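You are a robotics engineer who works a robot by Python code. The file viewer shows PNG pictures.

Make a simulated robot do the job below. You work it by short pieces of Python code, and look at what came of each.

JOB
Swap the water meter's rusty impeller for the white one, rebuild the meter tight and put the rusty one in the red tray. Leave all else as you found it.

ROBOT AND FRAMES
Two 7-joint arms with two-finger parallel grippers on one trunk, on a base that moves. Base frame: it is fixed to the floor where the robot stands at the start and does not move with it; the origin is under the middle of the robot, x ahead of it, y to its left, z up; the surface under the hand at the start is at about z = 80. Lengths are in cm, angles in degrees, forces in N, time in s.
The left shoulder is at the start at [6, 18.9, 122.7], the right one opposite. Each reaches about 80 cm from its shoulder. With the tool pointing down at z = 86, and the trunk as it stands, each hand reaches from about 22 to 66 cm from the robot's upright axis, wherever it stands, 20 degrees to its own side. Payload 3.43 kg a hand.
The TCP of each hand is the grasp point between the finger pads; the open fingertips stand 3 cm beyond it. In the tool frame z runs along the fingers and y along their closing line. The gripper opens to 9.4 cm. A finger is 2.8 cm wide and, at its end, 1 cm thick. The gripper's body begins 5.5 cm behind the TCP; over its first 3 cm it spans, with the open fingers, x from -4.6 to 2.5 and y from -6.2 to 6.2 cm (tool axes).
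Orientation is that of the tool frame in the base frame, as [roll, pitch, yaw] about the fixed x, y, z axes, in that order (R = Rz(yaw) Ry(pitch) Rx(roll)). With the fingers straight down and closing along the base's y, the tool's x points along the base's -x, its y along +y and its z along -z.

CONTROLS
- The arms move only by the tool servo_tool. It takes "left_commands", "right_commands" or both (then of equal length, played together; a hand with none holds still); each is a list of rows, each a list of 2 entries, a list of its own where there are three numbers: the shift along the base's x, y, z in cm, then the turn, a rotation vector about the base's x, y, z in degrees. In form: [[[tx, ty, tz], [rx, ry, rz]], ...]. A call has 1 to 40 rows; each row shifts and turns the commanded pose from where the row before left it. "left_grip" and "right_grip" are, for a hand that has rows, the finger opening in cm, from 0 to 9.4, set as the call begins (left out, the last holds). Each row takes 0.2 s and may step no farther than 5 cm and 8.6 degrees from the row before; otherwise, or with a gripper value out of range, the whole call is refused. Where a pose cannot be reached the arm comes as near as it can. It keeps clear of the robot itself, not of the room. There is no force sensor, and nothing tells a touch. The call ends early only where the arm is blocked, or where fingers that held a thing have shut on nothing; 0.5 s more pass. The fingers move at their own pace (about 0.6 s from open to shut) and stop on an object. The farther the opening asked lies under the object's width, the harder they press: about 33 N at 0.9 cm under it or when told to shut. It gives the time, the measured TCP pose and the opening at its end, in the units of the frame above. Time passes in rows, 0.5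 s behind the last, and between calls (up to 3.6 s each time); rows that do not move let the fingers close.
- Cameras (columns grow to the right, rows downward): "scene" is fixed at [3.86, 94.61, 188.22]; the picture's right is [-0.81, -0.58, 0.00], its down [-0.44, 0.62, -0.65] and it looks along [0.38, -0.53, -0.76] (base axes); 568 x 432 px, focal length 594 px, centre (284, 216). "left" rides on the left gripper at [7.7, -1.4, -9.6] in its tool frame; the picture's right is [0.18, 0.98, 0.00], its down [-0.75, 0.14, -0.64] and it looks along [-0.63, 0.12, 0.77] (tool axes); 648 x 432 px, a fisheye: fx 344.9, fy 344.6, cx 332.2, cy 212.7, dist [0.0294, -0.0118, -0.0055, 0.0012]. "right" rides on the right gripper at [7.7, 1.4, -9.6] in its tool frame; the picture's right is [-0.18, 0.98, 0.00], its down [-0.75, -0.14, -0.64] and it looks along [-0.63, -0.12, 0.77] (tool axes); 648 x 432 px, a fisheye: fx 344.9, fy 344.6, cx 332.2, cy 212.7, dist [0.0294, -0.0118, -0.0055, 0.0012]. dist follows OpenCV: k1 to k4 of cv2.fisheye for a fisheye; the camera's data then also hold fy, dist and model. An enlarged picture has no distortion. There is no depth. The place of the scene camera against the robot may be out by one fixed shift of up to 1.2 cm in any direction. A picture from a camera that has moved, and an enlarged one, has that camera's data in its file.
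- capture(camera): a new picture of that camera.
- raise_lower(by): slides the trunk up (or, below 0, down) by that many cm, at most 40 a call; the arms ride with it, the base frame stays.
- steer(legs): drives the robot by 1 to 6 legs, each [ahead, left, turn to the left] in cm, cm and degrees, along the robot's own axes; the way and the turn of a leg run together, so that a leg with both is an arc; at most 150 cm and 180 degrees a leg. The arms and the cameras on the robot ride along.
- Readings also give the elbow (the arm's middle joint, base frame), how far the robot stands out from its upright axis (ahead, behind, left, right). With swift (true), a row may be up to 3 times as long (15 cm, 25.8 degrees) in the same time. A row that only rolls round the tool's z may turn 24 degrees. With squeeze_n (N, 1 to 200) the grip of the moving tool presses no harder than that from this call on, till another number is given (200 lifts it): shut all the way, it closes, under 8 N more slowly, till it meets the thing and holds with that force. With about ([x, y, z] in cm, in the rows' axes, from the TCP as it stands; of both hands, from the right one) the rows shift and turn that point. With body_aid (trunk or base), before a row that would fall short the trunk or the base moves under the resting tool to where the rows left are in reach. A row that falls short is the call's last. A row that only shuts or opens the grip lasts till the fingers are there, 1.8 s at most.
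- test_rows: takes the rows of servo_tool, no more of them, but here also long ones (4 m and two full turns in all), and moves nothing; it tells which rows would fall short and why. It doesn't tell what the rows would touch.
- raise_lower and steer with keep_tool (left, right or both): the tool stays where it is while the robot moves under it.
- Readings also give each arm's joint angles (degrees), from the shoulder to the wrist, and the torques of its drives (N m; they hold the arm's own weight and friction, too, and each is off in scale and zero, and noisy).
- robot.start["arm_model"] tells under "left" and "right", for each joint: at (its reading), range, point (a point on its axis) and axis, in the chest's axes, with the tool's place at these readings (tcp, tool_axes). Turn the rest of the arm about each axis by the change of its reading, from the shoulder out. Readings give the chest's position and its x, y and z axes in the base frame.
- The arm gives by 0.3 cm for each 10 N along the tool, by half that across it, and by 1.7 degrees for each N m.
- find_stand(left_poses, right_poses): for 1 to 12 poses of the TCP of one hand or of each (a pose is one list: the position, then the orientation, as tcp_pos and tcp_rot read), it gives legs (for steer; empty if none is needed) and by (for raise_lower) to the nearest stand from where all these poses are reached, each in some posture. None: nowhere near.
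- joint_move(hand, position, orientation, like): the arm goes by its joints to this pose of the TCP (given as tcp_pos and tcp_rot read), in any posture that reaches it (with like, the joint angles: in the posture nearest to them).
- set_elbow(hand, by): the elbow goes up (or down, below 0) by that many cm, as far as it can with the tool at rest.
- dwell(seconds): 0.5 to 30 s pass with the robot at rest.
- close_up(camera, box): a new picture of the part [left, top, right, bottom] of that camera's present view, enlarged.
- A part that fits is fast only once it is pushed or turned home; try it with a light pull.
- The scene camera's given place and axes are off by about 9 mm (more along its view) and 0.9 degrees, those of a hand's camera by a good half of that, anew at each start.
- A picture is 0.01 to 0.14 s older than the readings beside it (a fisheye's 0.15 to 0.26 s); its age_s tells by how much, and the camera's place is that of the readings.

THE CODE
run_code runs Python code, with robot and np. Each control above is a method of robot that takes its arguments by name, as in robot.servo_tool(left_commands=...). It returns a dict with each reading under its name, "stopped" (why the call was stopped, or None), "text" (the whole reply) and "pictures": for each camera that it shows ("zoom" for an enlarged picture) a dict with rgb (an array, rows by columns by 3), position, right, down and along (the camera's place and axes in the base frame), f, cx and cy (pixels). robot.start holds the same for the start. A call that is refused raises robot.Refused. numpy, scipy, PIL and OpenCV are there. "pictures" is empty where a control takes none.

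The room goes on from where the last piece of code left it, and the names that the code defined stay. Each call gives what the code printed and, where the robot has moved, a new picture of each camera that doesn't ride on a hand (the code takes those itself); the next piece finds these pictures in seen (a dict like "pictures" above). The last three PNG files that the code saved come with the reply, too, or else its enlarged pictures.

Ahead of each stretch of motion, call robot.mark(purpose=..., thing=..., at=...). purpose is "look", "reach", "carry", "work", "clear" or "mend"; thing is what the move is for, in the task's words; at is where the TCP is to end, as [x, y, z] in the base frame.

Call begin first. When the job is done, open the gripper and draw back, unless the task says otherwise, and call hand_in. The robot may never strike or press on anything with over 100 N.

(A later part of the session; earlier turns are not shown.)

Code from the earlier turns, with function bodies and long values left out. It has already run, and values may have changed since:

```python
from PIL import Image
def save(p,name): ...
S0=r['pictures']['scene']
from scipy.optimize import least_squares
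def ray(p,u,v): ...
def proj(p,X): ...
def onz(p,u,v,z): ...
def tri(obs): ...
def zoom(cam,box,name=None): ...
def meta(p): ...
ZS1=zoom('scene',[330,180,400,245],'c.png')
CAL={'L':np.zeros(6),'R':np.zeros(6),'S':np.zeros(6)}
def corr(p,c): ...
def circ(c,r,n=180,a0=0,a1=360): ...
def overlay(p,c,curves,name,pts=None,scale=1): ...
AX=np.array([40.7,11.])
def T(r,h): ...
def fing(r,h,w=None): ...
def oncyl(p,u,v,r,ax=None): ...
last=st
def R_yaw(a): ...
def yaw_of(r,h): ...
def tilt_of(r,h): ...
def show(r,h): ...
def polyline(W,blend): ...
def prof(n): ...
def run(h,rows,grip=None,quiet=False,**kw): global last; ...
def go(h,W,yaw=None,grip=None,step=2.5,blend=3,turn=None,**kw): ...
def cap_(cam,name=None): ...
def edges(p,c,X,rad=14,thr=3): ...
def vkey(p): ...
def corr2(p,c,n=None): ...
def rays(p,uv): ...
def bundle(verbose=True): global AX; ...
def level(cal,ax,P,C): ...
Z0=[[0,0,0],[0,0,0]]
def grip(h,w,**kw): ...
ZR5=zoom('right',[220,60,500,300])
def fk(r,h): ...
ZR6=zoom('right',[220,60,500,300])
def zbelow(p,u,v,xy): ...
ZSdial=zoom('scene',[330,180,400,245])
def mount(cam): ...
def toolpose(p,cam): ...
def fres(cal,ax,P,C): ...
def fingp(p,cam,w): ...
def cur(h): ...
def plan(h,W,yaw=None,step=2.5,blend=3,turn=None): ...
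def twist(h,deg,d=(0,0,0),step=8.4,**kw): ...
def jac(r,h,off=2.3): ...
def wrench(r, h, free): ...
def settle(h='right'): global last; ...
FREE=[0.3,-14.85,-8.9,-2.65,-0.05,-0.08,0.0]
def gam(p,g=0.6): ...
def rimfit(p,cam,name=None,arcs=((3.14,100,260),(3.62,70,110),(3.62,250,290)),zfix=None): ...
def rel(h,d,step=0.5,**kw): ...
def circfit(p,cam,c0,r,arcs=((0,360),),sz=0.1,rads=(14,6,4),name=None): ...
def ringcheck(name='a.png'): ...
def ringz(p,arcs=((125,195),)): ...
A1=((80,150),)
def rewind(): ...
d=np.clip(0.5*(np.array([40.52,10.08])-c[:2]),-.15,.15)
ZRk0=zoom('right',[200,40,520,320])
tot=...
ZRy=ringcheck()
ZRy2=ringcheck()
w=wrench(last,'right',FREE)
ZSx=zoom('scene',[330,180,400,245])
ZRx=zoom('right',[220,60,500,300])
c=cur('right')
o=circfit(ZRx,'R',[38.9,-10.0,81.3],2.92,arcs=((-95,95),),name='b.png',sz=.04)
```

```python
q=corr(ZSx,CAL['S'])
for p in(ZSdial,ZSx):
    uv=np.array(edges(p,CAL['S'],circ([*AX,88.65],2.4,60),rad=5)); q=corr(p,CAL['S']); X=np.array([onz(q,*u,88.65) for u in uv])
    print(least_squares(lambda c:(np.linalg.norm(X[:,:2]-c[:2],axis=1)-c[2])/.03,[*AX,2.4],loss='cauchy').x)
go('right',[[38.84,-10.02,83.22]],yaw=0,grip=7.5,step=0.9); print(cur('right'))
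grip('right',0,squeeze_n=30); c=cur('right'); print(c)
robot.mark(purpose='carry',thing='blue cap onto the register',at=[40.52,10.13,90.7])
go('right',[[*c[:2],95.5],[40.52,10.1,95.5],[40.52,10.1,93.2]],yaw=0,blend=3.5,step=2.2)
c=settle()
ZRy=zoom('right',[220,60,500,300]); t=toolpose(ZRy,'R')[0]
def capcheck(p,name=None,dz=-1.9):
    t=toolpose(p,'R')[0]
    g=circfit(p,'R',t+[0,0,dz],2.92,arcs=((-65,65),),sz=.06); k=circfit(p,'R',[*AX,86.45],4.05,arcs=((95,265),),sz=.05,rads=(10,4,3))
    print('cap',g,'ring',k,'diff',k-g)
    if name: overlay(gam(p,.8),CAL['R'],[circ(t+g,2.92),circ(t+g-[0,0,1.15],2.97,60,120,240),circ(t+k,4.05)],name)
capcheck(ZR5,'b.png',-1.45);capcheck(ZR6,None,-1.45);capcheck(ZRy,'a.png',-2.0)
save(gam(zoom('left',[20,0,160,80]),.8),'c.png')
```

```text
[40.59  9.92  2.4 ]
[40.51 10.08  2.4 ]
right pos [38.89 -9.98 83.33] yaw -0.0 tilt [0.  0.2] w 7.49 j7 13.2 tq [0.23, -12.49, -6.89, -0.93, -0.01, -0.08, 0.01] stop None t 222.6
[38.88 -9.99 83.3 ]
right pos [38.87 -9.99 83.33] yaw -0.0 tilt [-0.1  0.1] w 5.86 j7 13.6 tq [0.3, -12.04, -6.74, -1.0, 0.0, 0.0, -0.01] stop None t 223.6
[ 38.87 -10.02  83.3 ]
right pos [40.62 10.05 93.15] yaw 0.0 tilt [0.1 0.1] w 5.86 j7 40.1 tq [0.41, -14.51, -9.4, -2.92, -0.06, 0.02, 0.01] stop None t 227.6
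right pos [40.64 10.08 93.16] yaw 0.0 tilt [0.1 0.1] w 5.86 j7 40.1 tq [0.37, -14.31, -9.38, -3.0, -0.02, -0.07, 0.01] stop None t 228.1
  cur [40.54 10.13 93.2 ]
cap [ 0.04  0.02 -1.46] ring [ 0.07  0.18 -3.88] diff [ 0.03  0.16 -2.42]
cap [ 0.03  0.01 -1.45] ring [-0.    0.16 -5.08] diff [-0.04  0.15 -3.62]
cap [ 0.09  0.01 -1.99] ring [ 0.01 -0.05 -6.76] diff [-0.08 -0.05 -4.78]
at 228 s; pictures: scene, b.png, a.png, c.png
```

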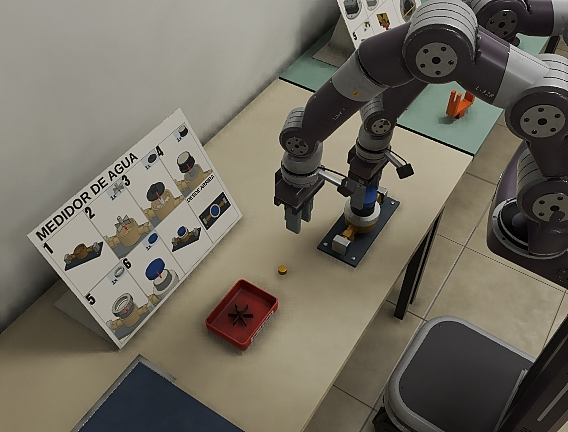

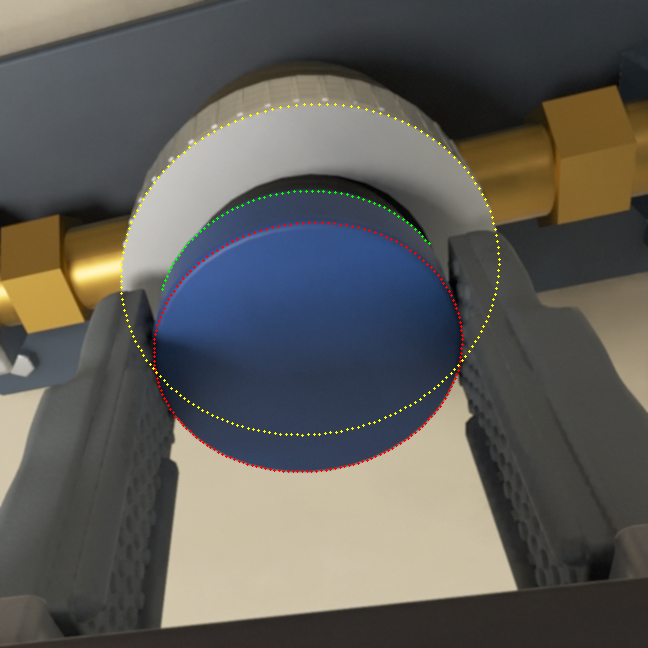

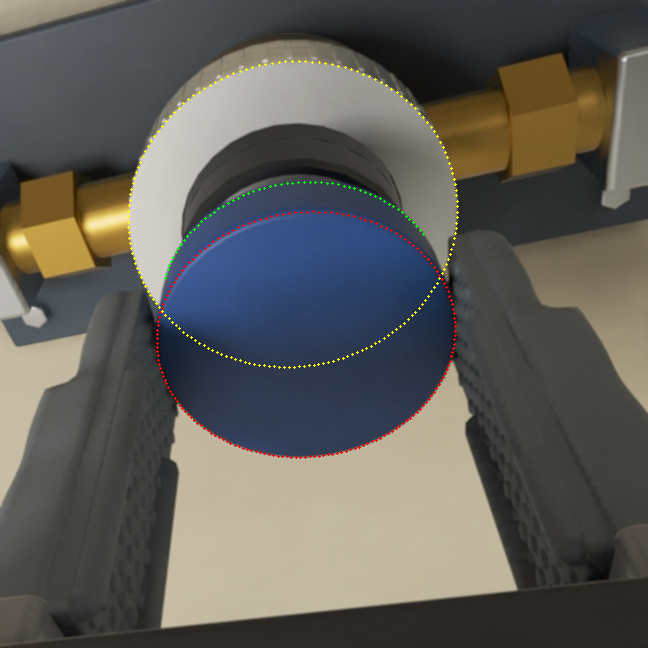

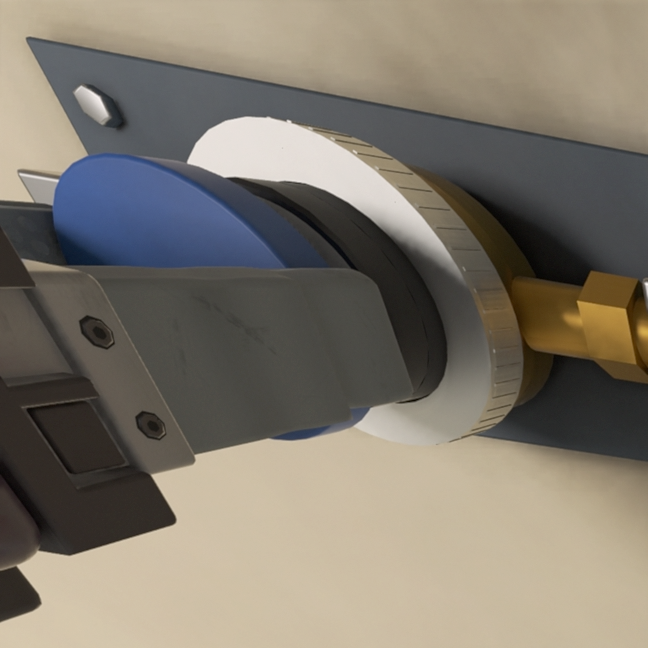

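```python
run('right',[[[-0.06,-0.02,-0.2],[0,0,0]],[[-0.05,-0.02,-0.35],[0,0,0]],[[0,0,-0.35],[0,0,0]],[[0,0,-0.25],[0,0,0]],[[0,0,-0.1],[0,0,0]],Z0]); print(cur('right'),wrench(last,'right',FREE))
ZRy=zoom('right',[220,60,500,300]);capcheck(ZRy,'a.png',-2.0)
```

```text
right pos [40.45 10.16 91.97] yaw 0.0 tilt [0.1 0.1] w 5.86 j7 40.1 tq [0.45, -14.77, -9.03, -2.69, -0.06, -0.06, 0.02] stop None t 229.3
[40.43 10.11 91.97] [ 0.35 -0.08  0.07 -0.04  0.06 -0.02]
cap [ 0.11  0.01 -1.99] ring [ 0.18 -0.07 -5.54] diff [ 0.07 -0.08 -3.54]
at 229 s; pictures: scene, a.png
```

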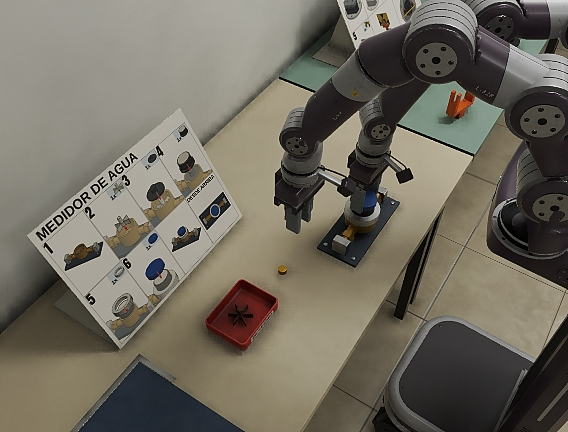

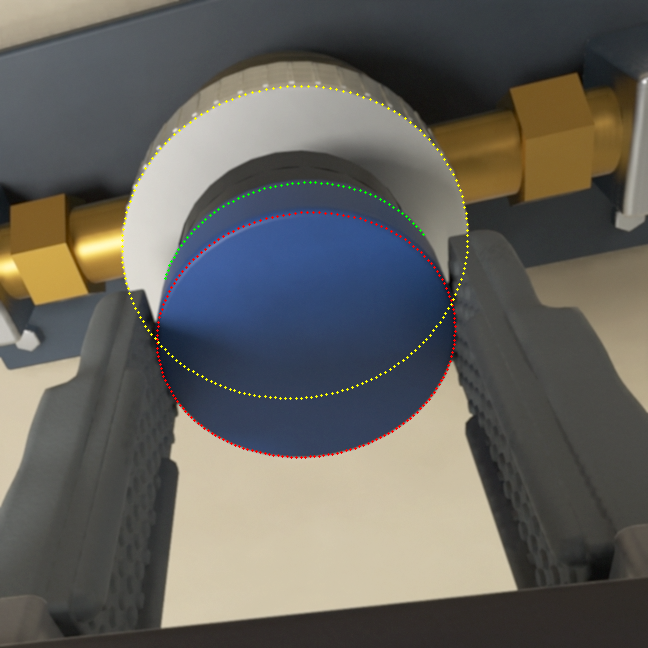

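```python
run('right',[[[0,-0.07,-0.05],[0,0,0]]]+[[[0,0,-0.15],[0,0,0]]]*4+[Z0]); w=wrench(last,'right',FREE); print(cur('right'),w)
ZRy=zoom('right',[220,60,500,300]);capcheck(ZRy,'a.png',-2.0)
if w[2]>-5:
    robot.mark(purpose='work',thing='press the blue cap home',at=[40.46,10.06,90.8])
    run('right',[[[0,0,-0.17],[0,0,0]]]*4+[Z0]); w=wrench(last,'right',FREE); print(cur('right'),w)
    ZRy=zoom('right',[220,60,500,300]);capcheck(ZRy,'a.png',-2.0)
ZSx=zoom('scene',[330,180,400,245]); Image.fromarray(np.hstack([ZS1['rgb'],ZSx['rgb']]).astype(np.uint8)).save('b.png')
```

```text
right pos [40.51 10.05 91.25] yaw 0.0 tilt [0.1 0.1] w 5.86 j7 40.1 tq [0.21, -14.55, -9.27, -2.89, -0.03, -0.09, 0.03] stop None t 230.7
[40.46 10.06 91.25] [ 0.69  0.9  -0.27 -0.19  0.14 -0.03]
cap [ 0.11  0.01 -1.99] ring [ 0.17  0.08 -4.86] diff [ 0.06  0.07 -2.87]
right pos [40.49 10.04 90.96] yaw 0.0 tilt [0.1 0.1] w 5.86 j7 40.0 tq [0.19, -12.38, -8.1, -2.81, -0.02, -0.33, 0.02] stop None t 231.8
[40.48 10.05 90.91] [ 2.42  2.39 -6.02 -0.34  0.36 -0.02]
cap [ 0.1   0.01 -1.99] ring [ 0.12  0.07 -4.45] diff [ 0.02  0.06 -2.46]
at 232 s; pictures: scene, a.png, b.png
```

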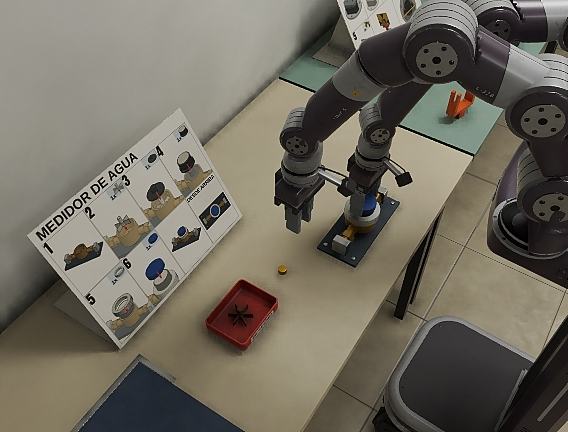

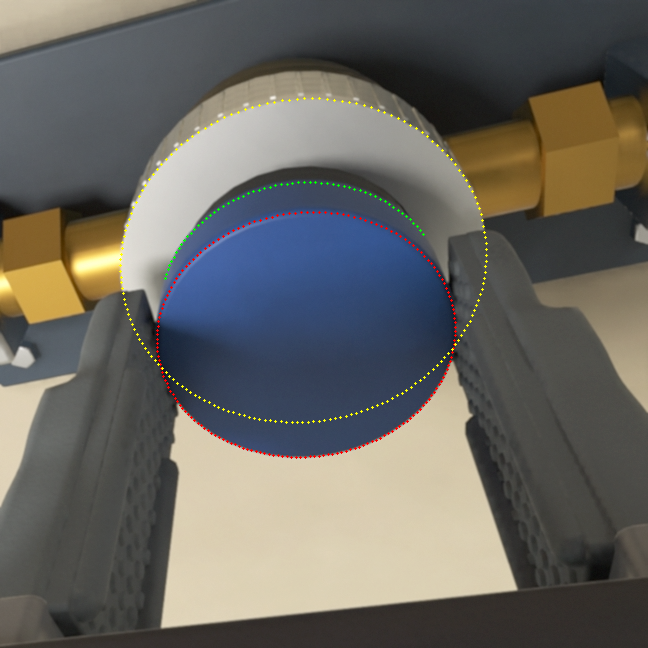

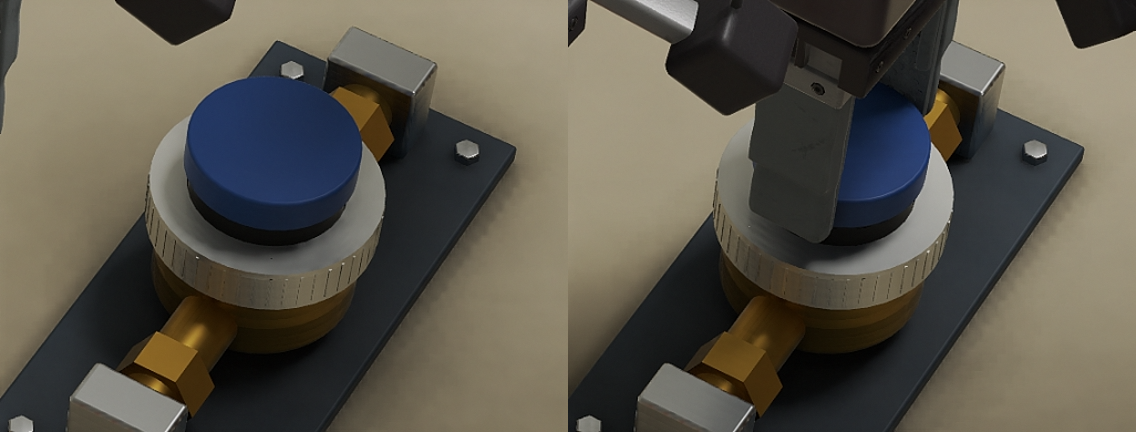

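```python
run('right',[[[0,0,-0.15],[0,0,0]]]*3+[Z0]); w=wrench(last,'right',FREE); print(cur('right'),w)
ZRy=zoom('right',[220,60,500,300]);capcheck(ZRy,'a.png',-2.0)
ZSy=zoom('scene',[330,180,400,245]); Image.fromarray(np.hstack([ZS1['rgb'][:,130:400],ZSx['rgb'][:,130:400],ZSy['rgb'][:,130:400]]).astype(np.uint8)).resize((1620,864),Image.LANCZOS).save('b.png')
```

```text
right pos [40.46 10.13 90.78] yaw 0.0 tilt [0.1 0.1] w 5.86 j7 40.0 tq [-0.04, -8.88, -5.64, -1.88, 0.13, -0.71, -0.01] stop None t 232.7
[40.42 10.07 90.8 ] [  2.89   3.46 -15.23  -0.09   0.38   0.  ]
cap [ 0.1   0.01 -1.99] ring [ 0.1   0.02 -4.3 ] diff [ 0.01  0.02 -2.32]
at 233 s; pictures: scene, a.png, b.png
```

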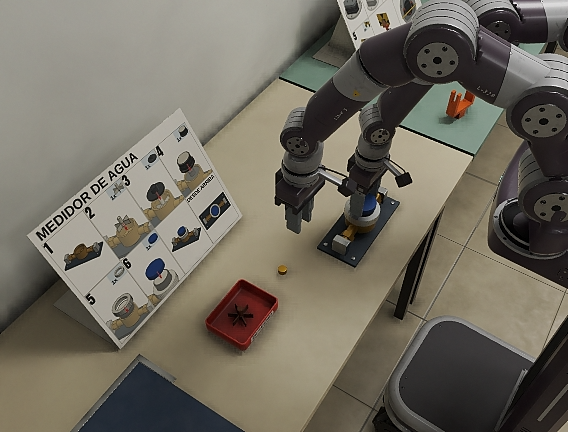

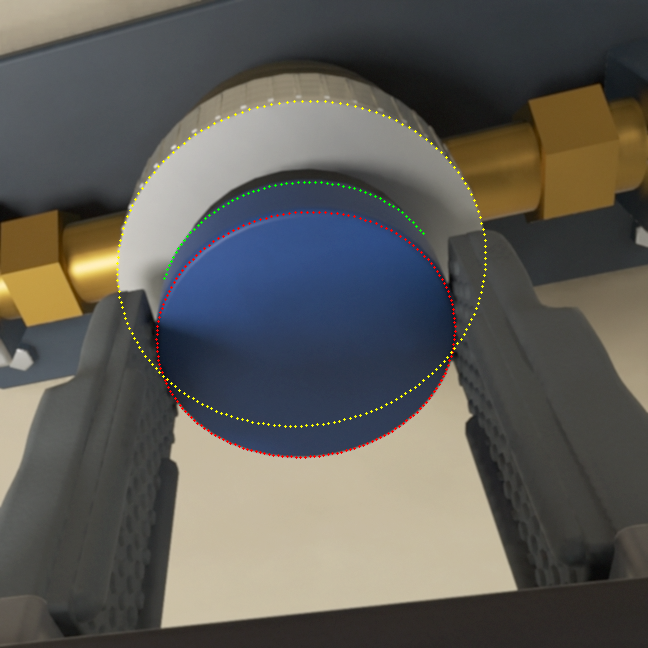

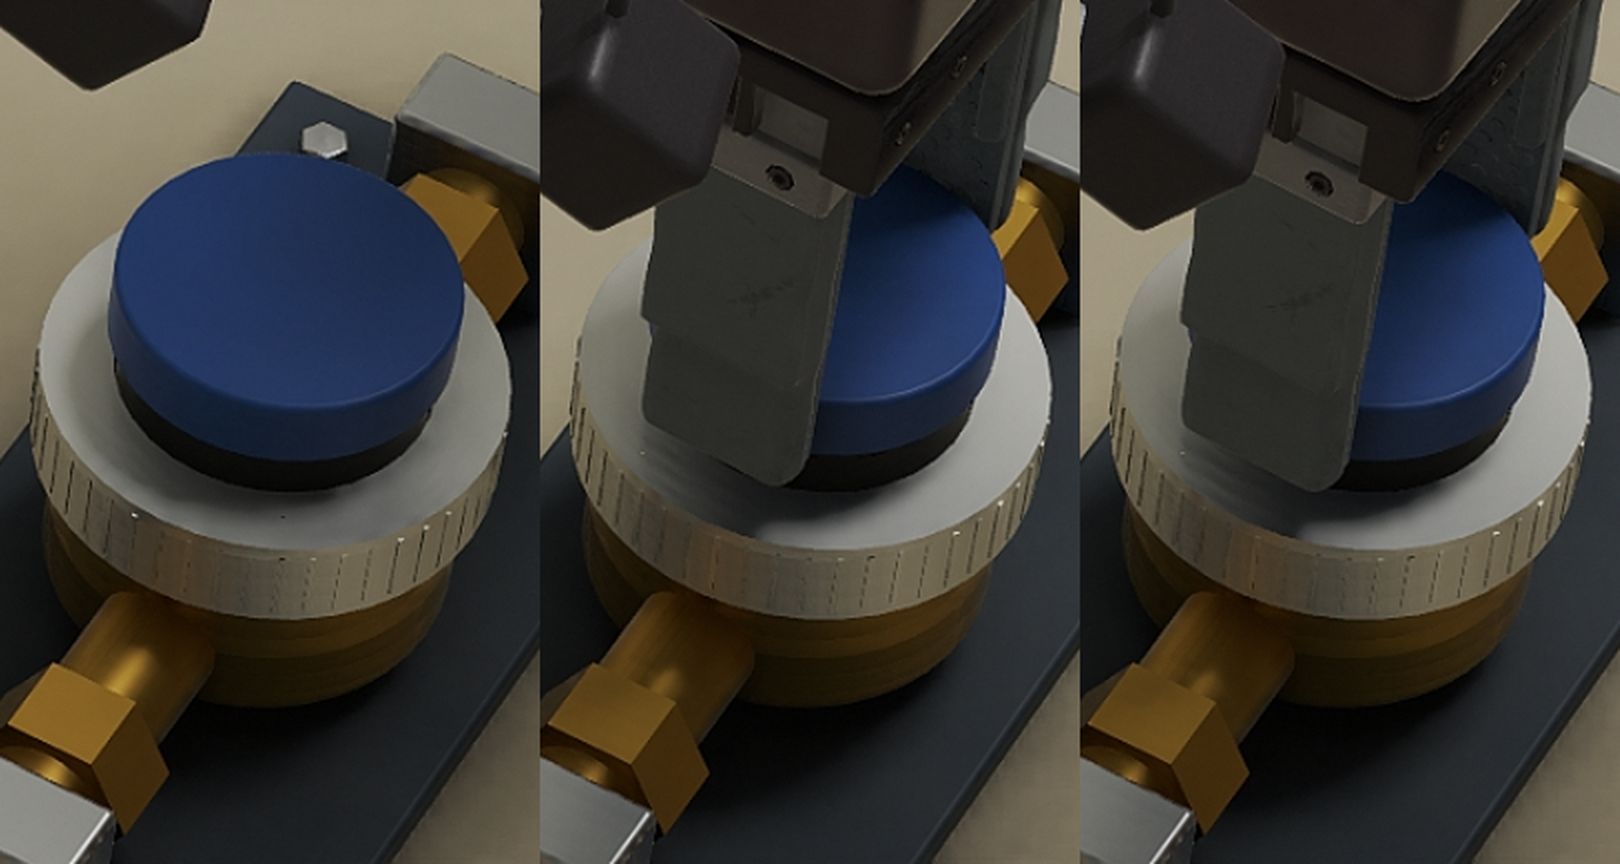

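```python
robot.mark(purpose='work',thing='check the blue cap with a light pull',at=[40.45,10.07,90.85])
run('right',[[[0,0,0.25],[0,0,0]]]*2+[Z0]); w=wrench(last,'right',FREE); print(cur('right'),w)
dz=float(np.clip((4-w[2])*0.033,0,0.3))
if dz>0.03:
    run('right',[[[0,0,dz],[0,0,0]],Z0]); w=wrench(last,'right',FREE); print(dz,cur('right'),w)
ZRy=zoom('right',[220,60,500,300]);capcheck(ZRy,'a.png',-2.0)
```

```text
right pos [40.48 10.13 90.79] yaw 0.0 tilt [0.1 0.1] w 5.86 j7 40.0 tq [0.14, -13.73, -8.14, -2.44, -0.12, -0.19, 0.06] stop None t 233.5
[40.43 10.1  90.75] [ 0.23  0.7  -2.97 -0.24 -0.16 -0.05]
right pos [40.41 10.11 90.82] yaw 0.0 tilt [0.1 0.1] w 5.86 j7 40.1 tq [0.2, -15.09, -10.13, -3.46, 0.02, -0.02, 0.01] stop None t 234.0
0.22994034136986488 [40.4  10.09 90.79] [ 1.62  1.72  1.4  -0.32  0.47 -0.01]
cap [ 0.09  0.01 -1.98] ring [ 0.16  0.05 -4.31] diff [ 0.07  0.04 -2.33]
at 234 s; pictures: scene, a.png
```

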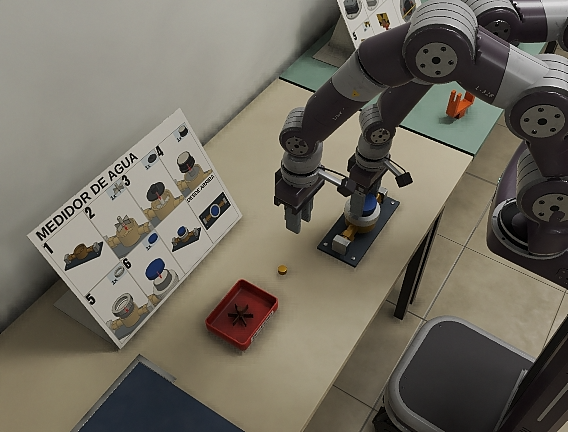

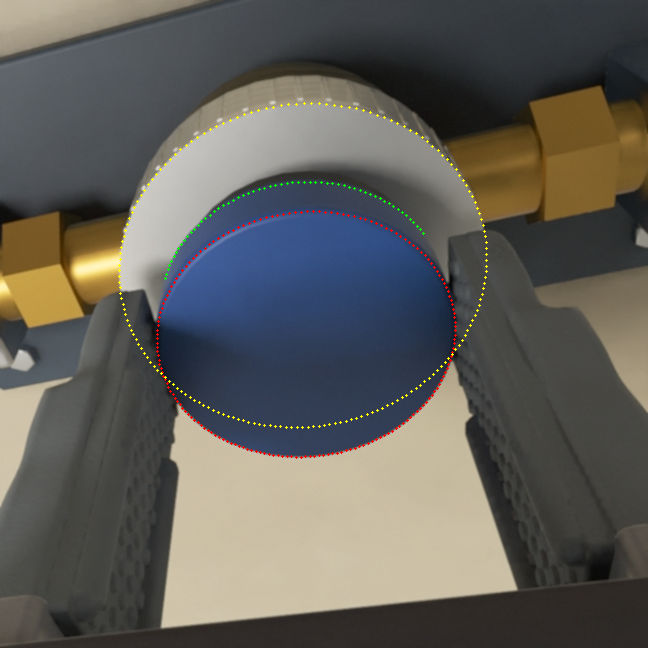

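```python
run('right',[[[0,0,0.13],[0,0,0]],Z0]); w=wrench(last,'right',FREE); print(cur('right'),w)
ZRy=zoom('right',[220,60,500,300]);capcheck(ZRy,None,-2.0)
```

```text
right pos [40.42 10.1  90.82] yaw -0.0 tilt [0.  0.1] w 5.86 j7 39.9 tq [1.15, -17.39, -10.88, -3.65, -0.3, -0.13, 0.03] stop None t 234.4
[40.39 10.06 90.78] [ 1.39 -1.28  5.64 -0.11 -0.07 -0.03]
cap [ 0.09  0.01 -1.98] ring [ 0.15  0.04 -4.35] diff [ 0.07  0.03 -2.36]
at 234 s; pictures: scene, 453_zoom.png
```

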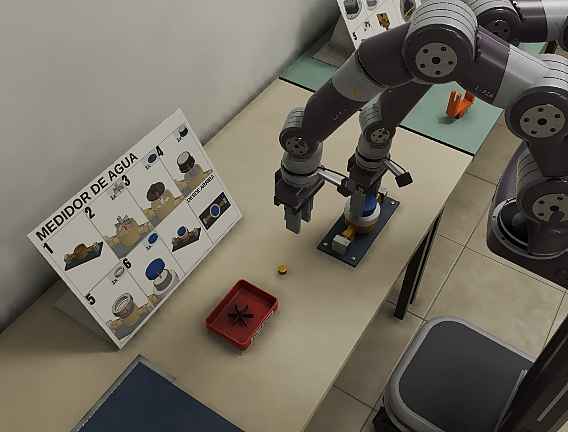

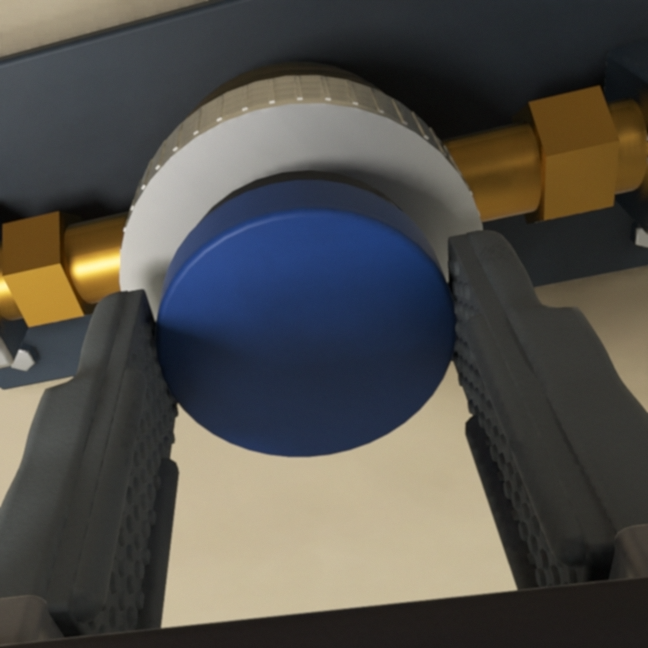

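```python
robot.mark(purpose='clear',thing='rebuilt water meter',at=[35,-6,104])
run('right',[[[0,0,-0.2],[0,0,0]],Z0,Z0],9.4); c=cur('right'); assert last['right_width']>8
rows=plan('right',[[*c[:2],99],[35,-6,104]],yaw=0,blend=4,step=3)
last=robot.servo_tool(right_commands=rows,left_commands=[Z0]*len(rows),left_grip=9.4); show(last,'right');show(last,'left')
ZSy=zoom('scene',[330,180,400,245]); Image.fromarray(np.hstack([ZS1['rgb'],ZSy['rgb']]).astype(np.uint8)).save('a.png'); print(ringz(ZS1,A1),ringz(ZSy,A1))
S9=cap_('scene'); Image.fromarray(np.hstack([S0['rgb'],S9['rgb']]).astype(np.uint8)).save('b.png')
Image.fromarray(np.hstack([cap_('right')['rgb'],cap_('left')['rgb']]).astype(np.uint8)).save('c.png')
```

```text
right pos [40.34 10.12 90.88] yaw -0.0 tilt [0.  0.1] w 9.34 j7 40.0 tq [0.48, -14.21, -9.08, -2.88, -0.03, -0.01, 0.0] stop None t 235.3
right pos [ 35.12  -5.97 104.06] yaw -0.1 tilt [ 0.2 -0.1] w 9.34 j7 24.5 tq [0.2, -8.52, -7.94, -2.66, -0.04, -0.02, 0.04] stop None t 238.5
left pos [ 43.67  32.03 103.  ] yaw -0.0 tilt [ 0.1 -0.2] w 9.4 j7 -19.7 tq [-0.09, -17.6, -6.29, -3.53, -0.06, -0.02, 0.02] stop None t 238.5
[0.1, -0.18] [0.1, -0.18]
at 239 s; pictures: scene, a.png, b.png, c.png
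```

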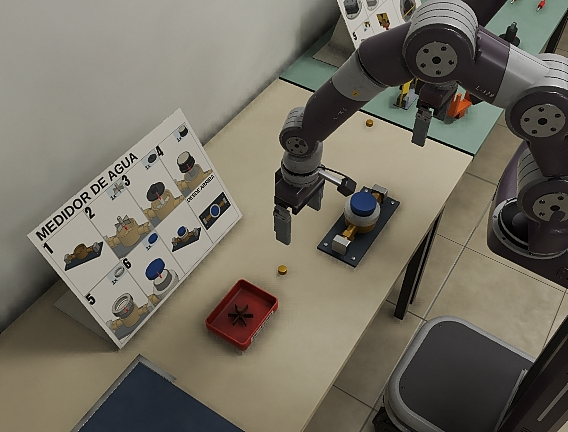

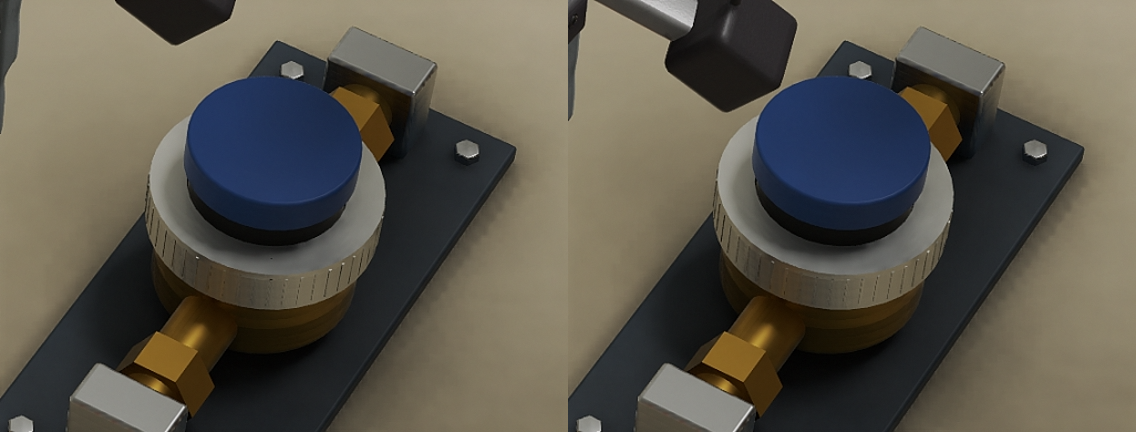

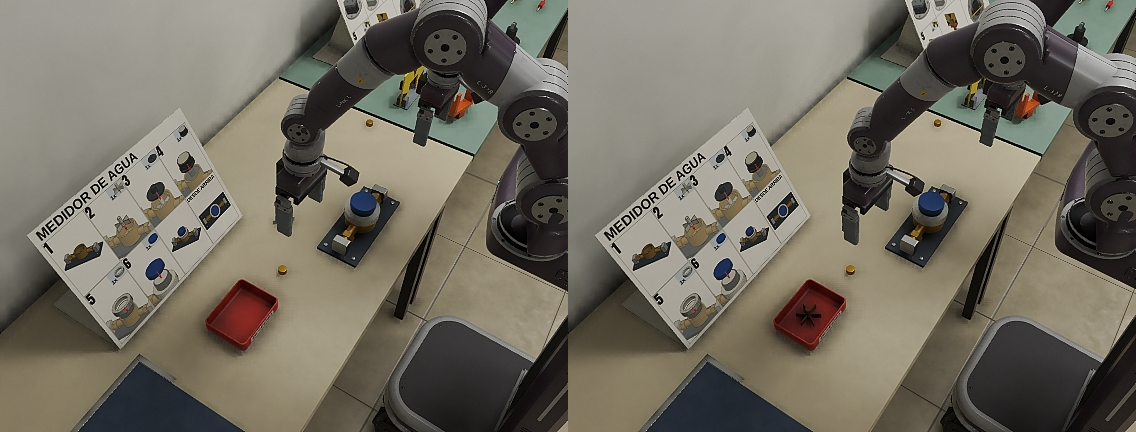

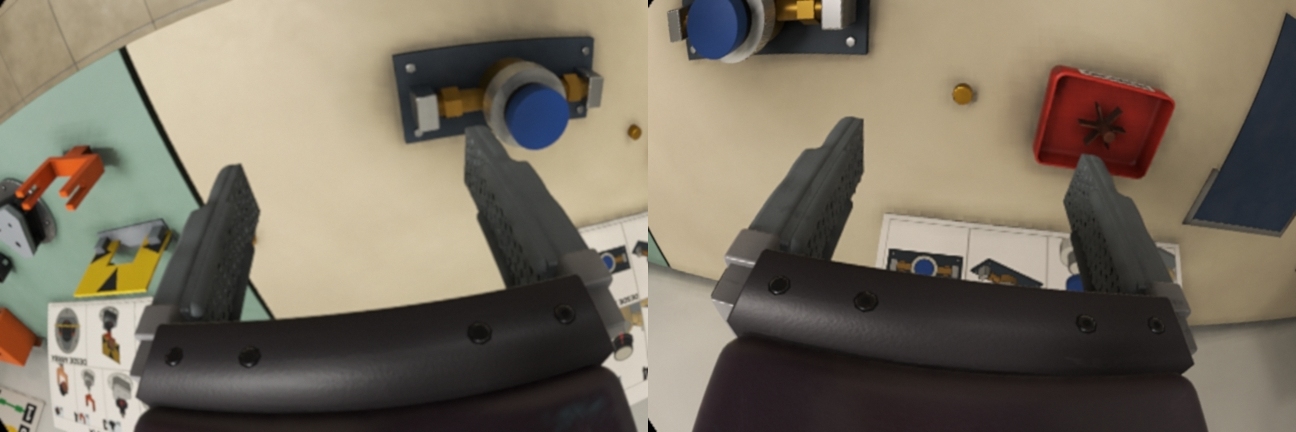

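Request:
hand_in()

```text
Handed in.
```

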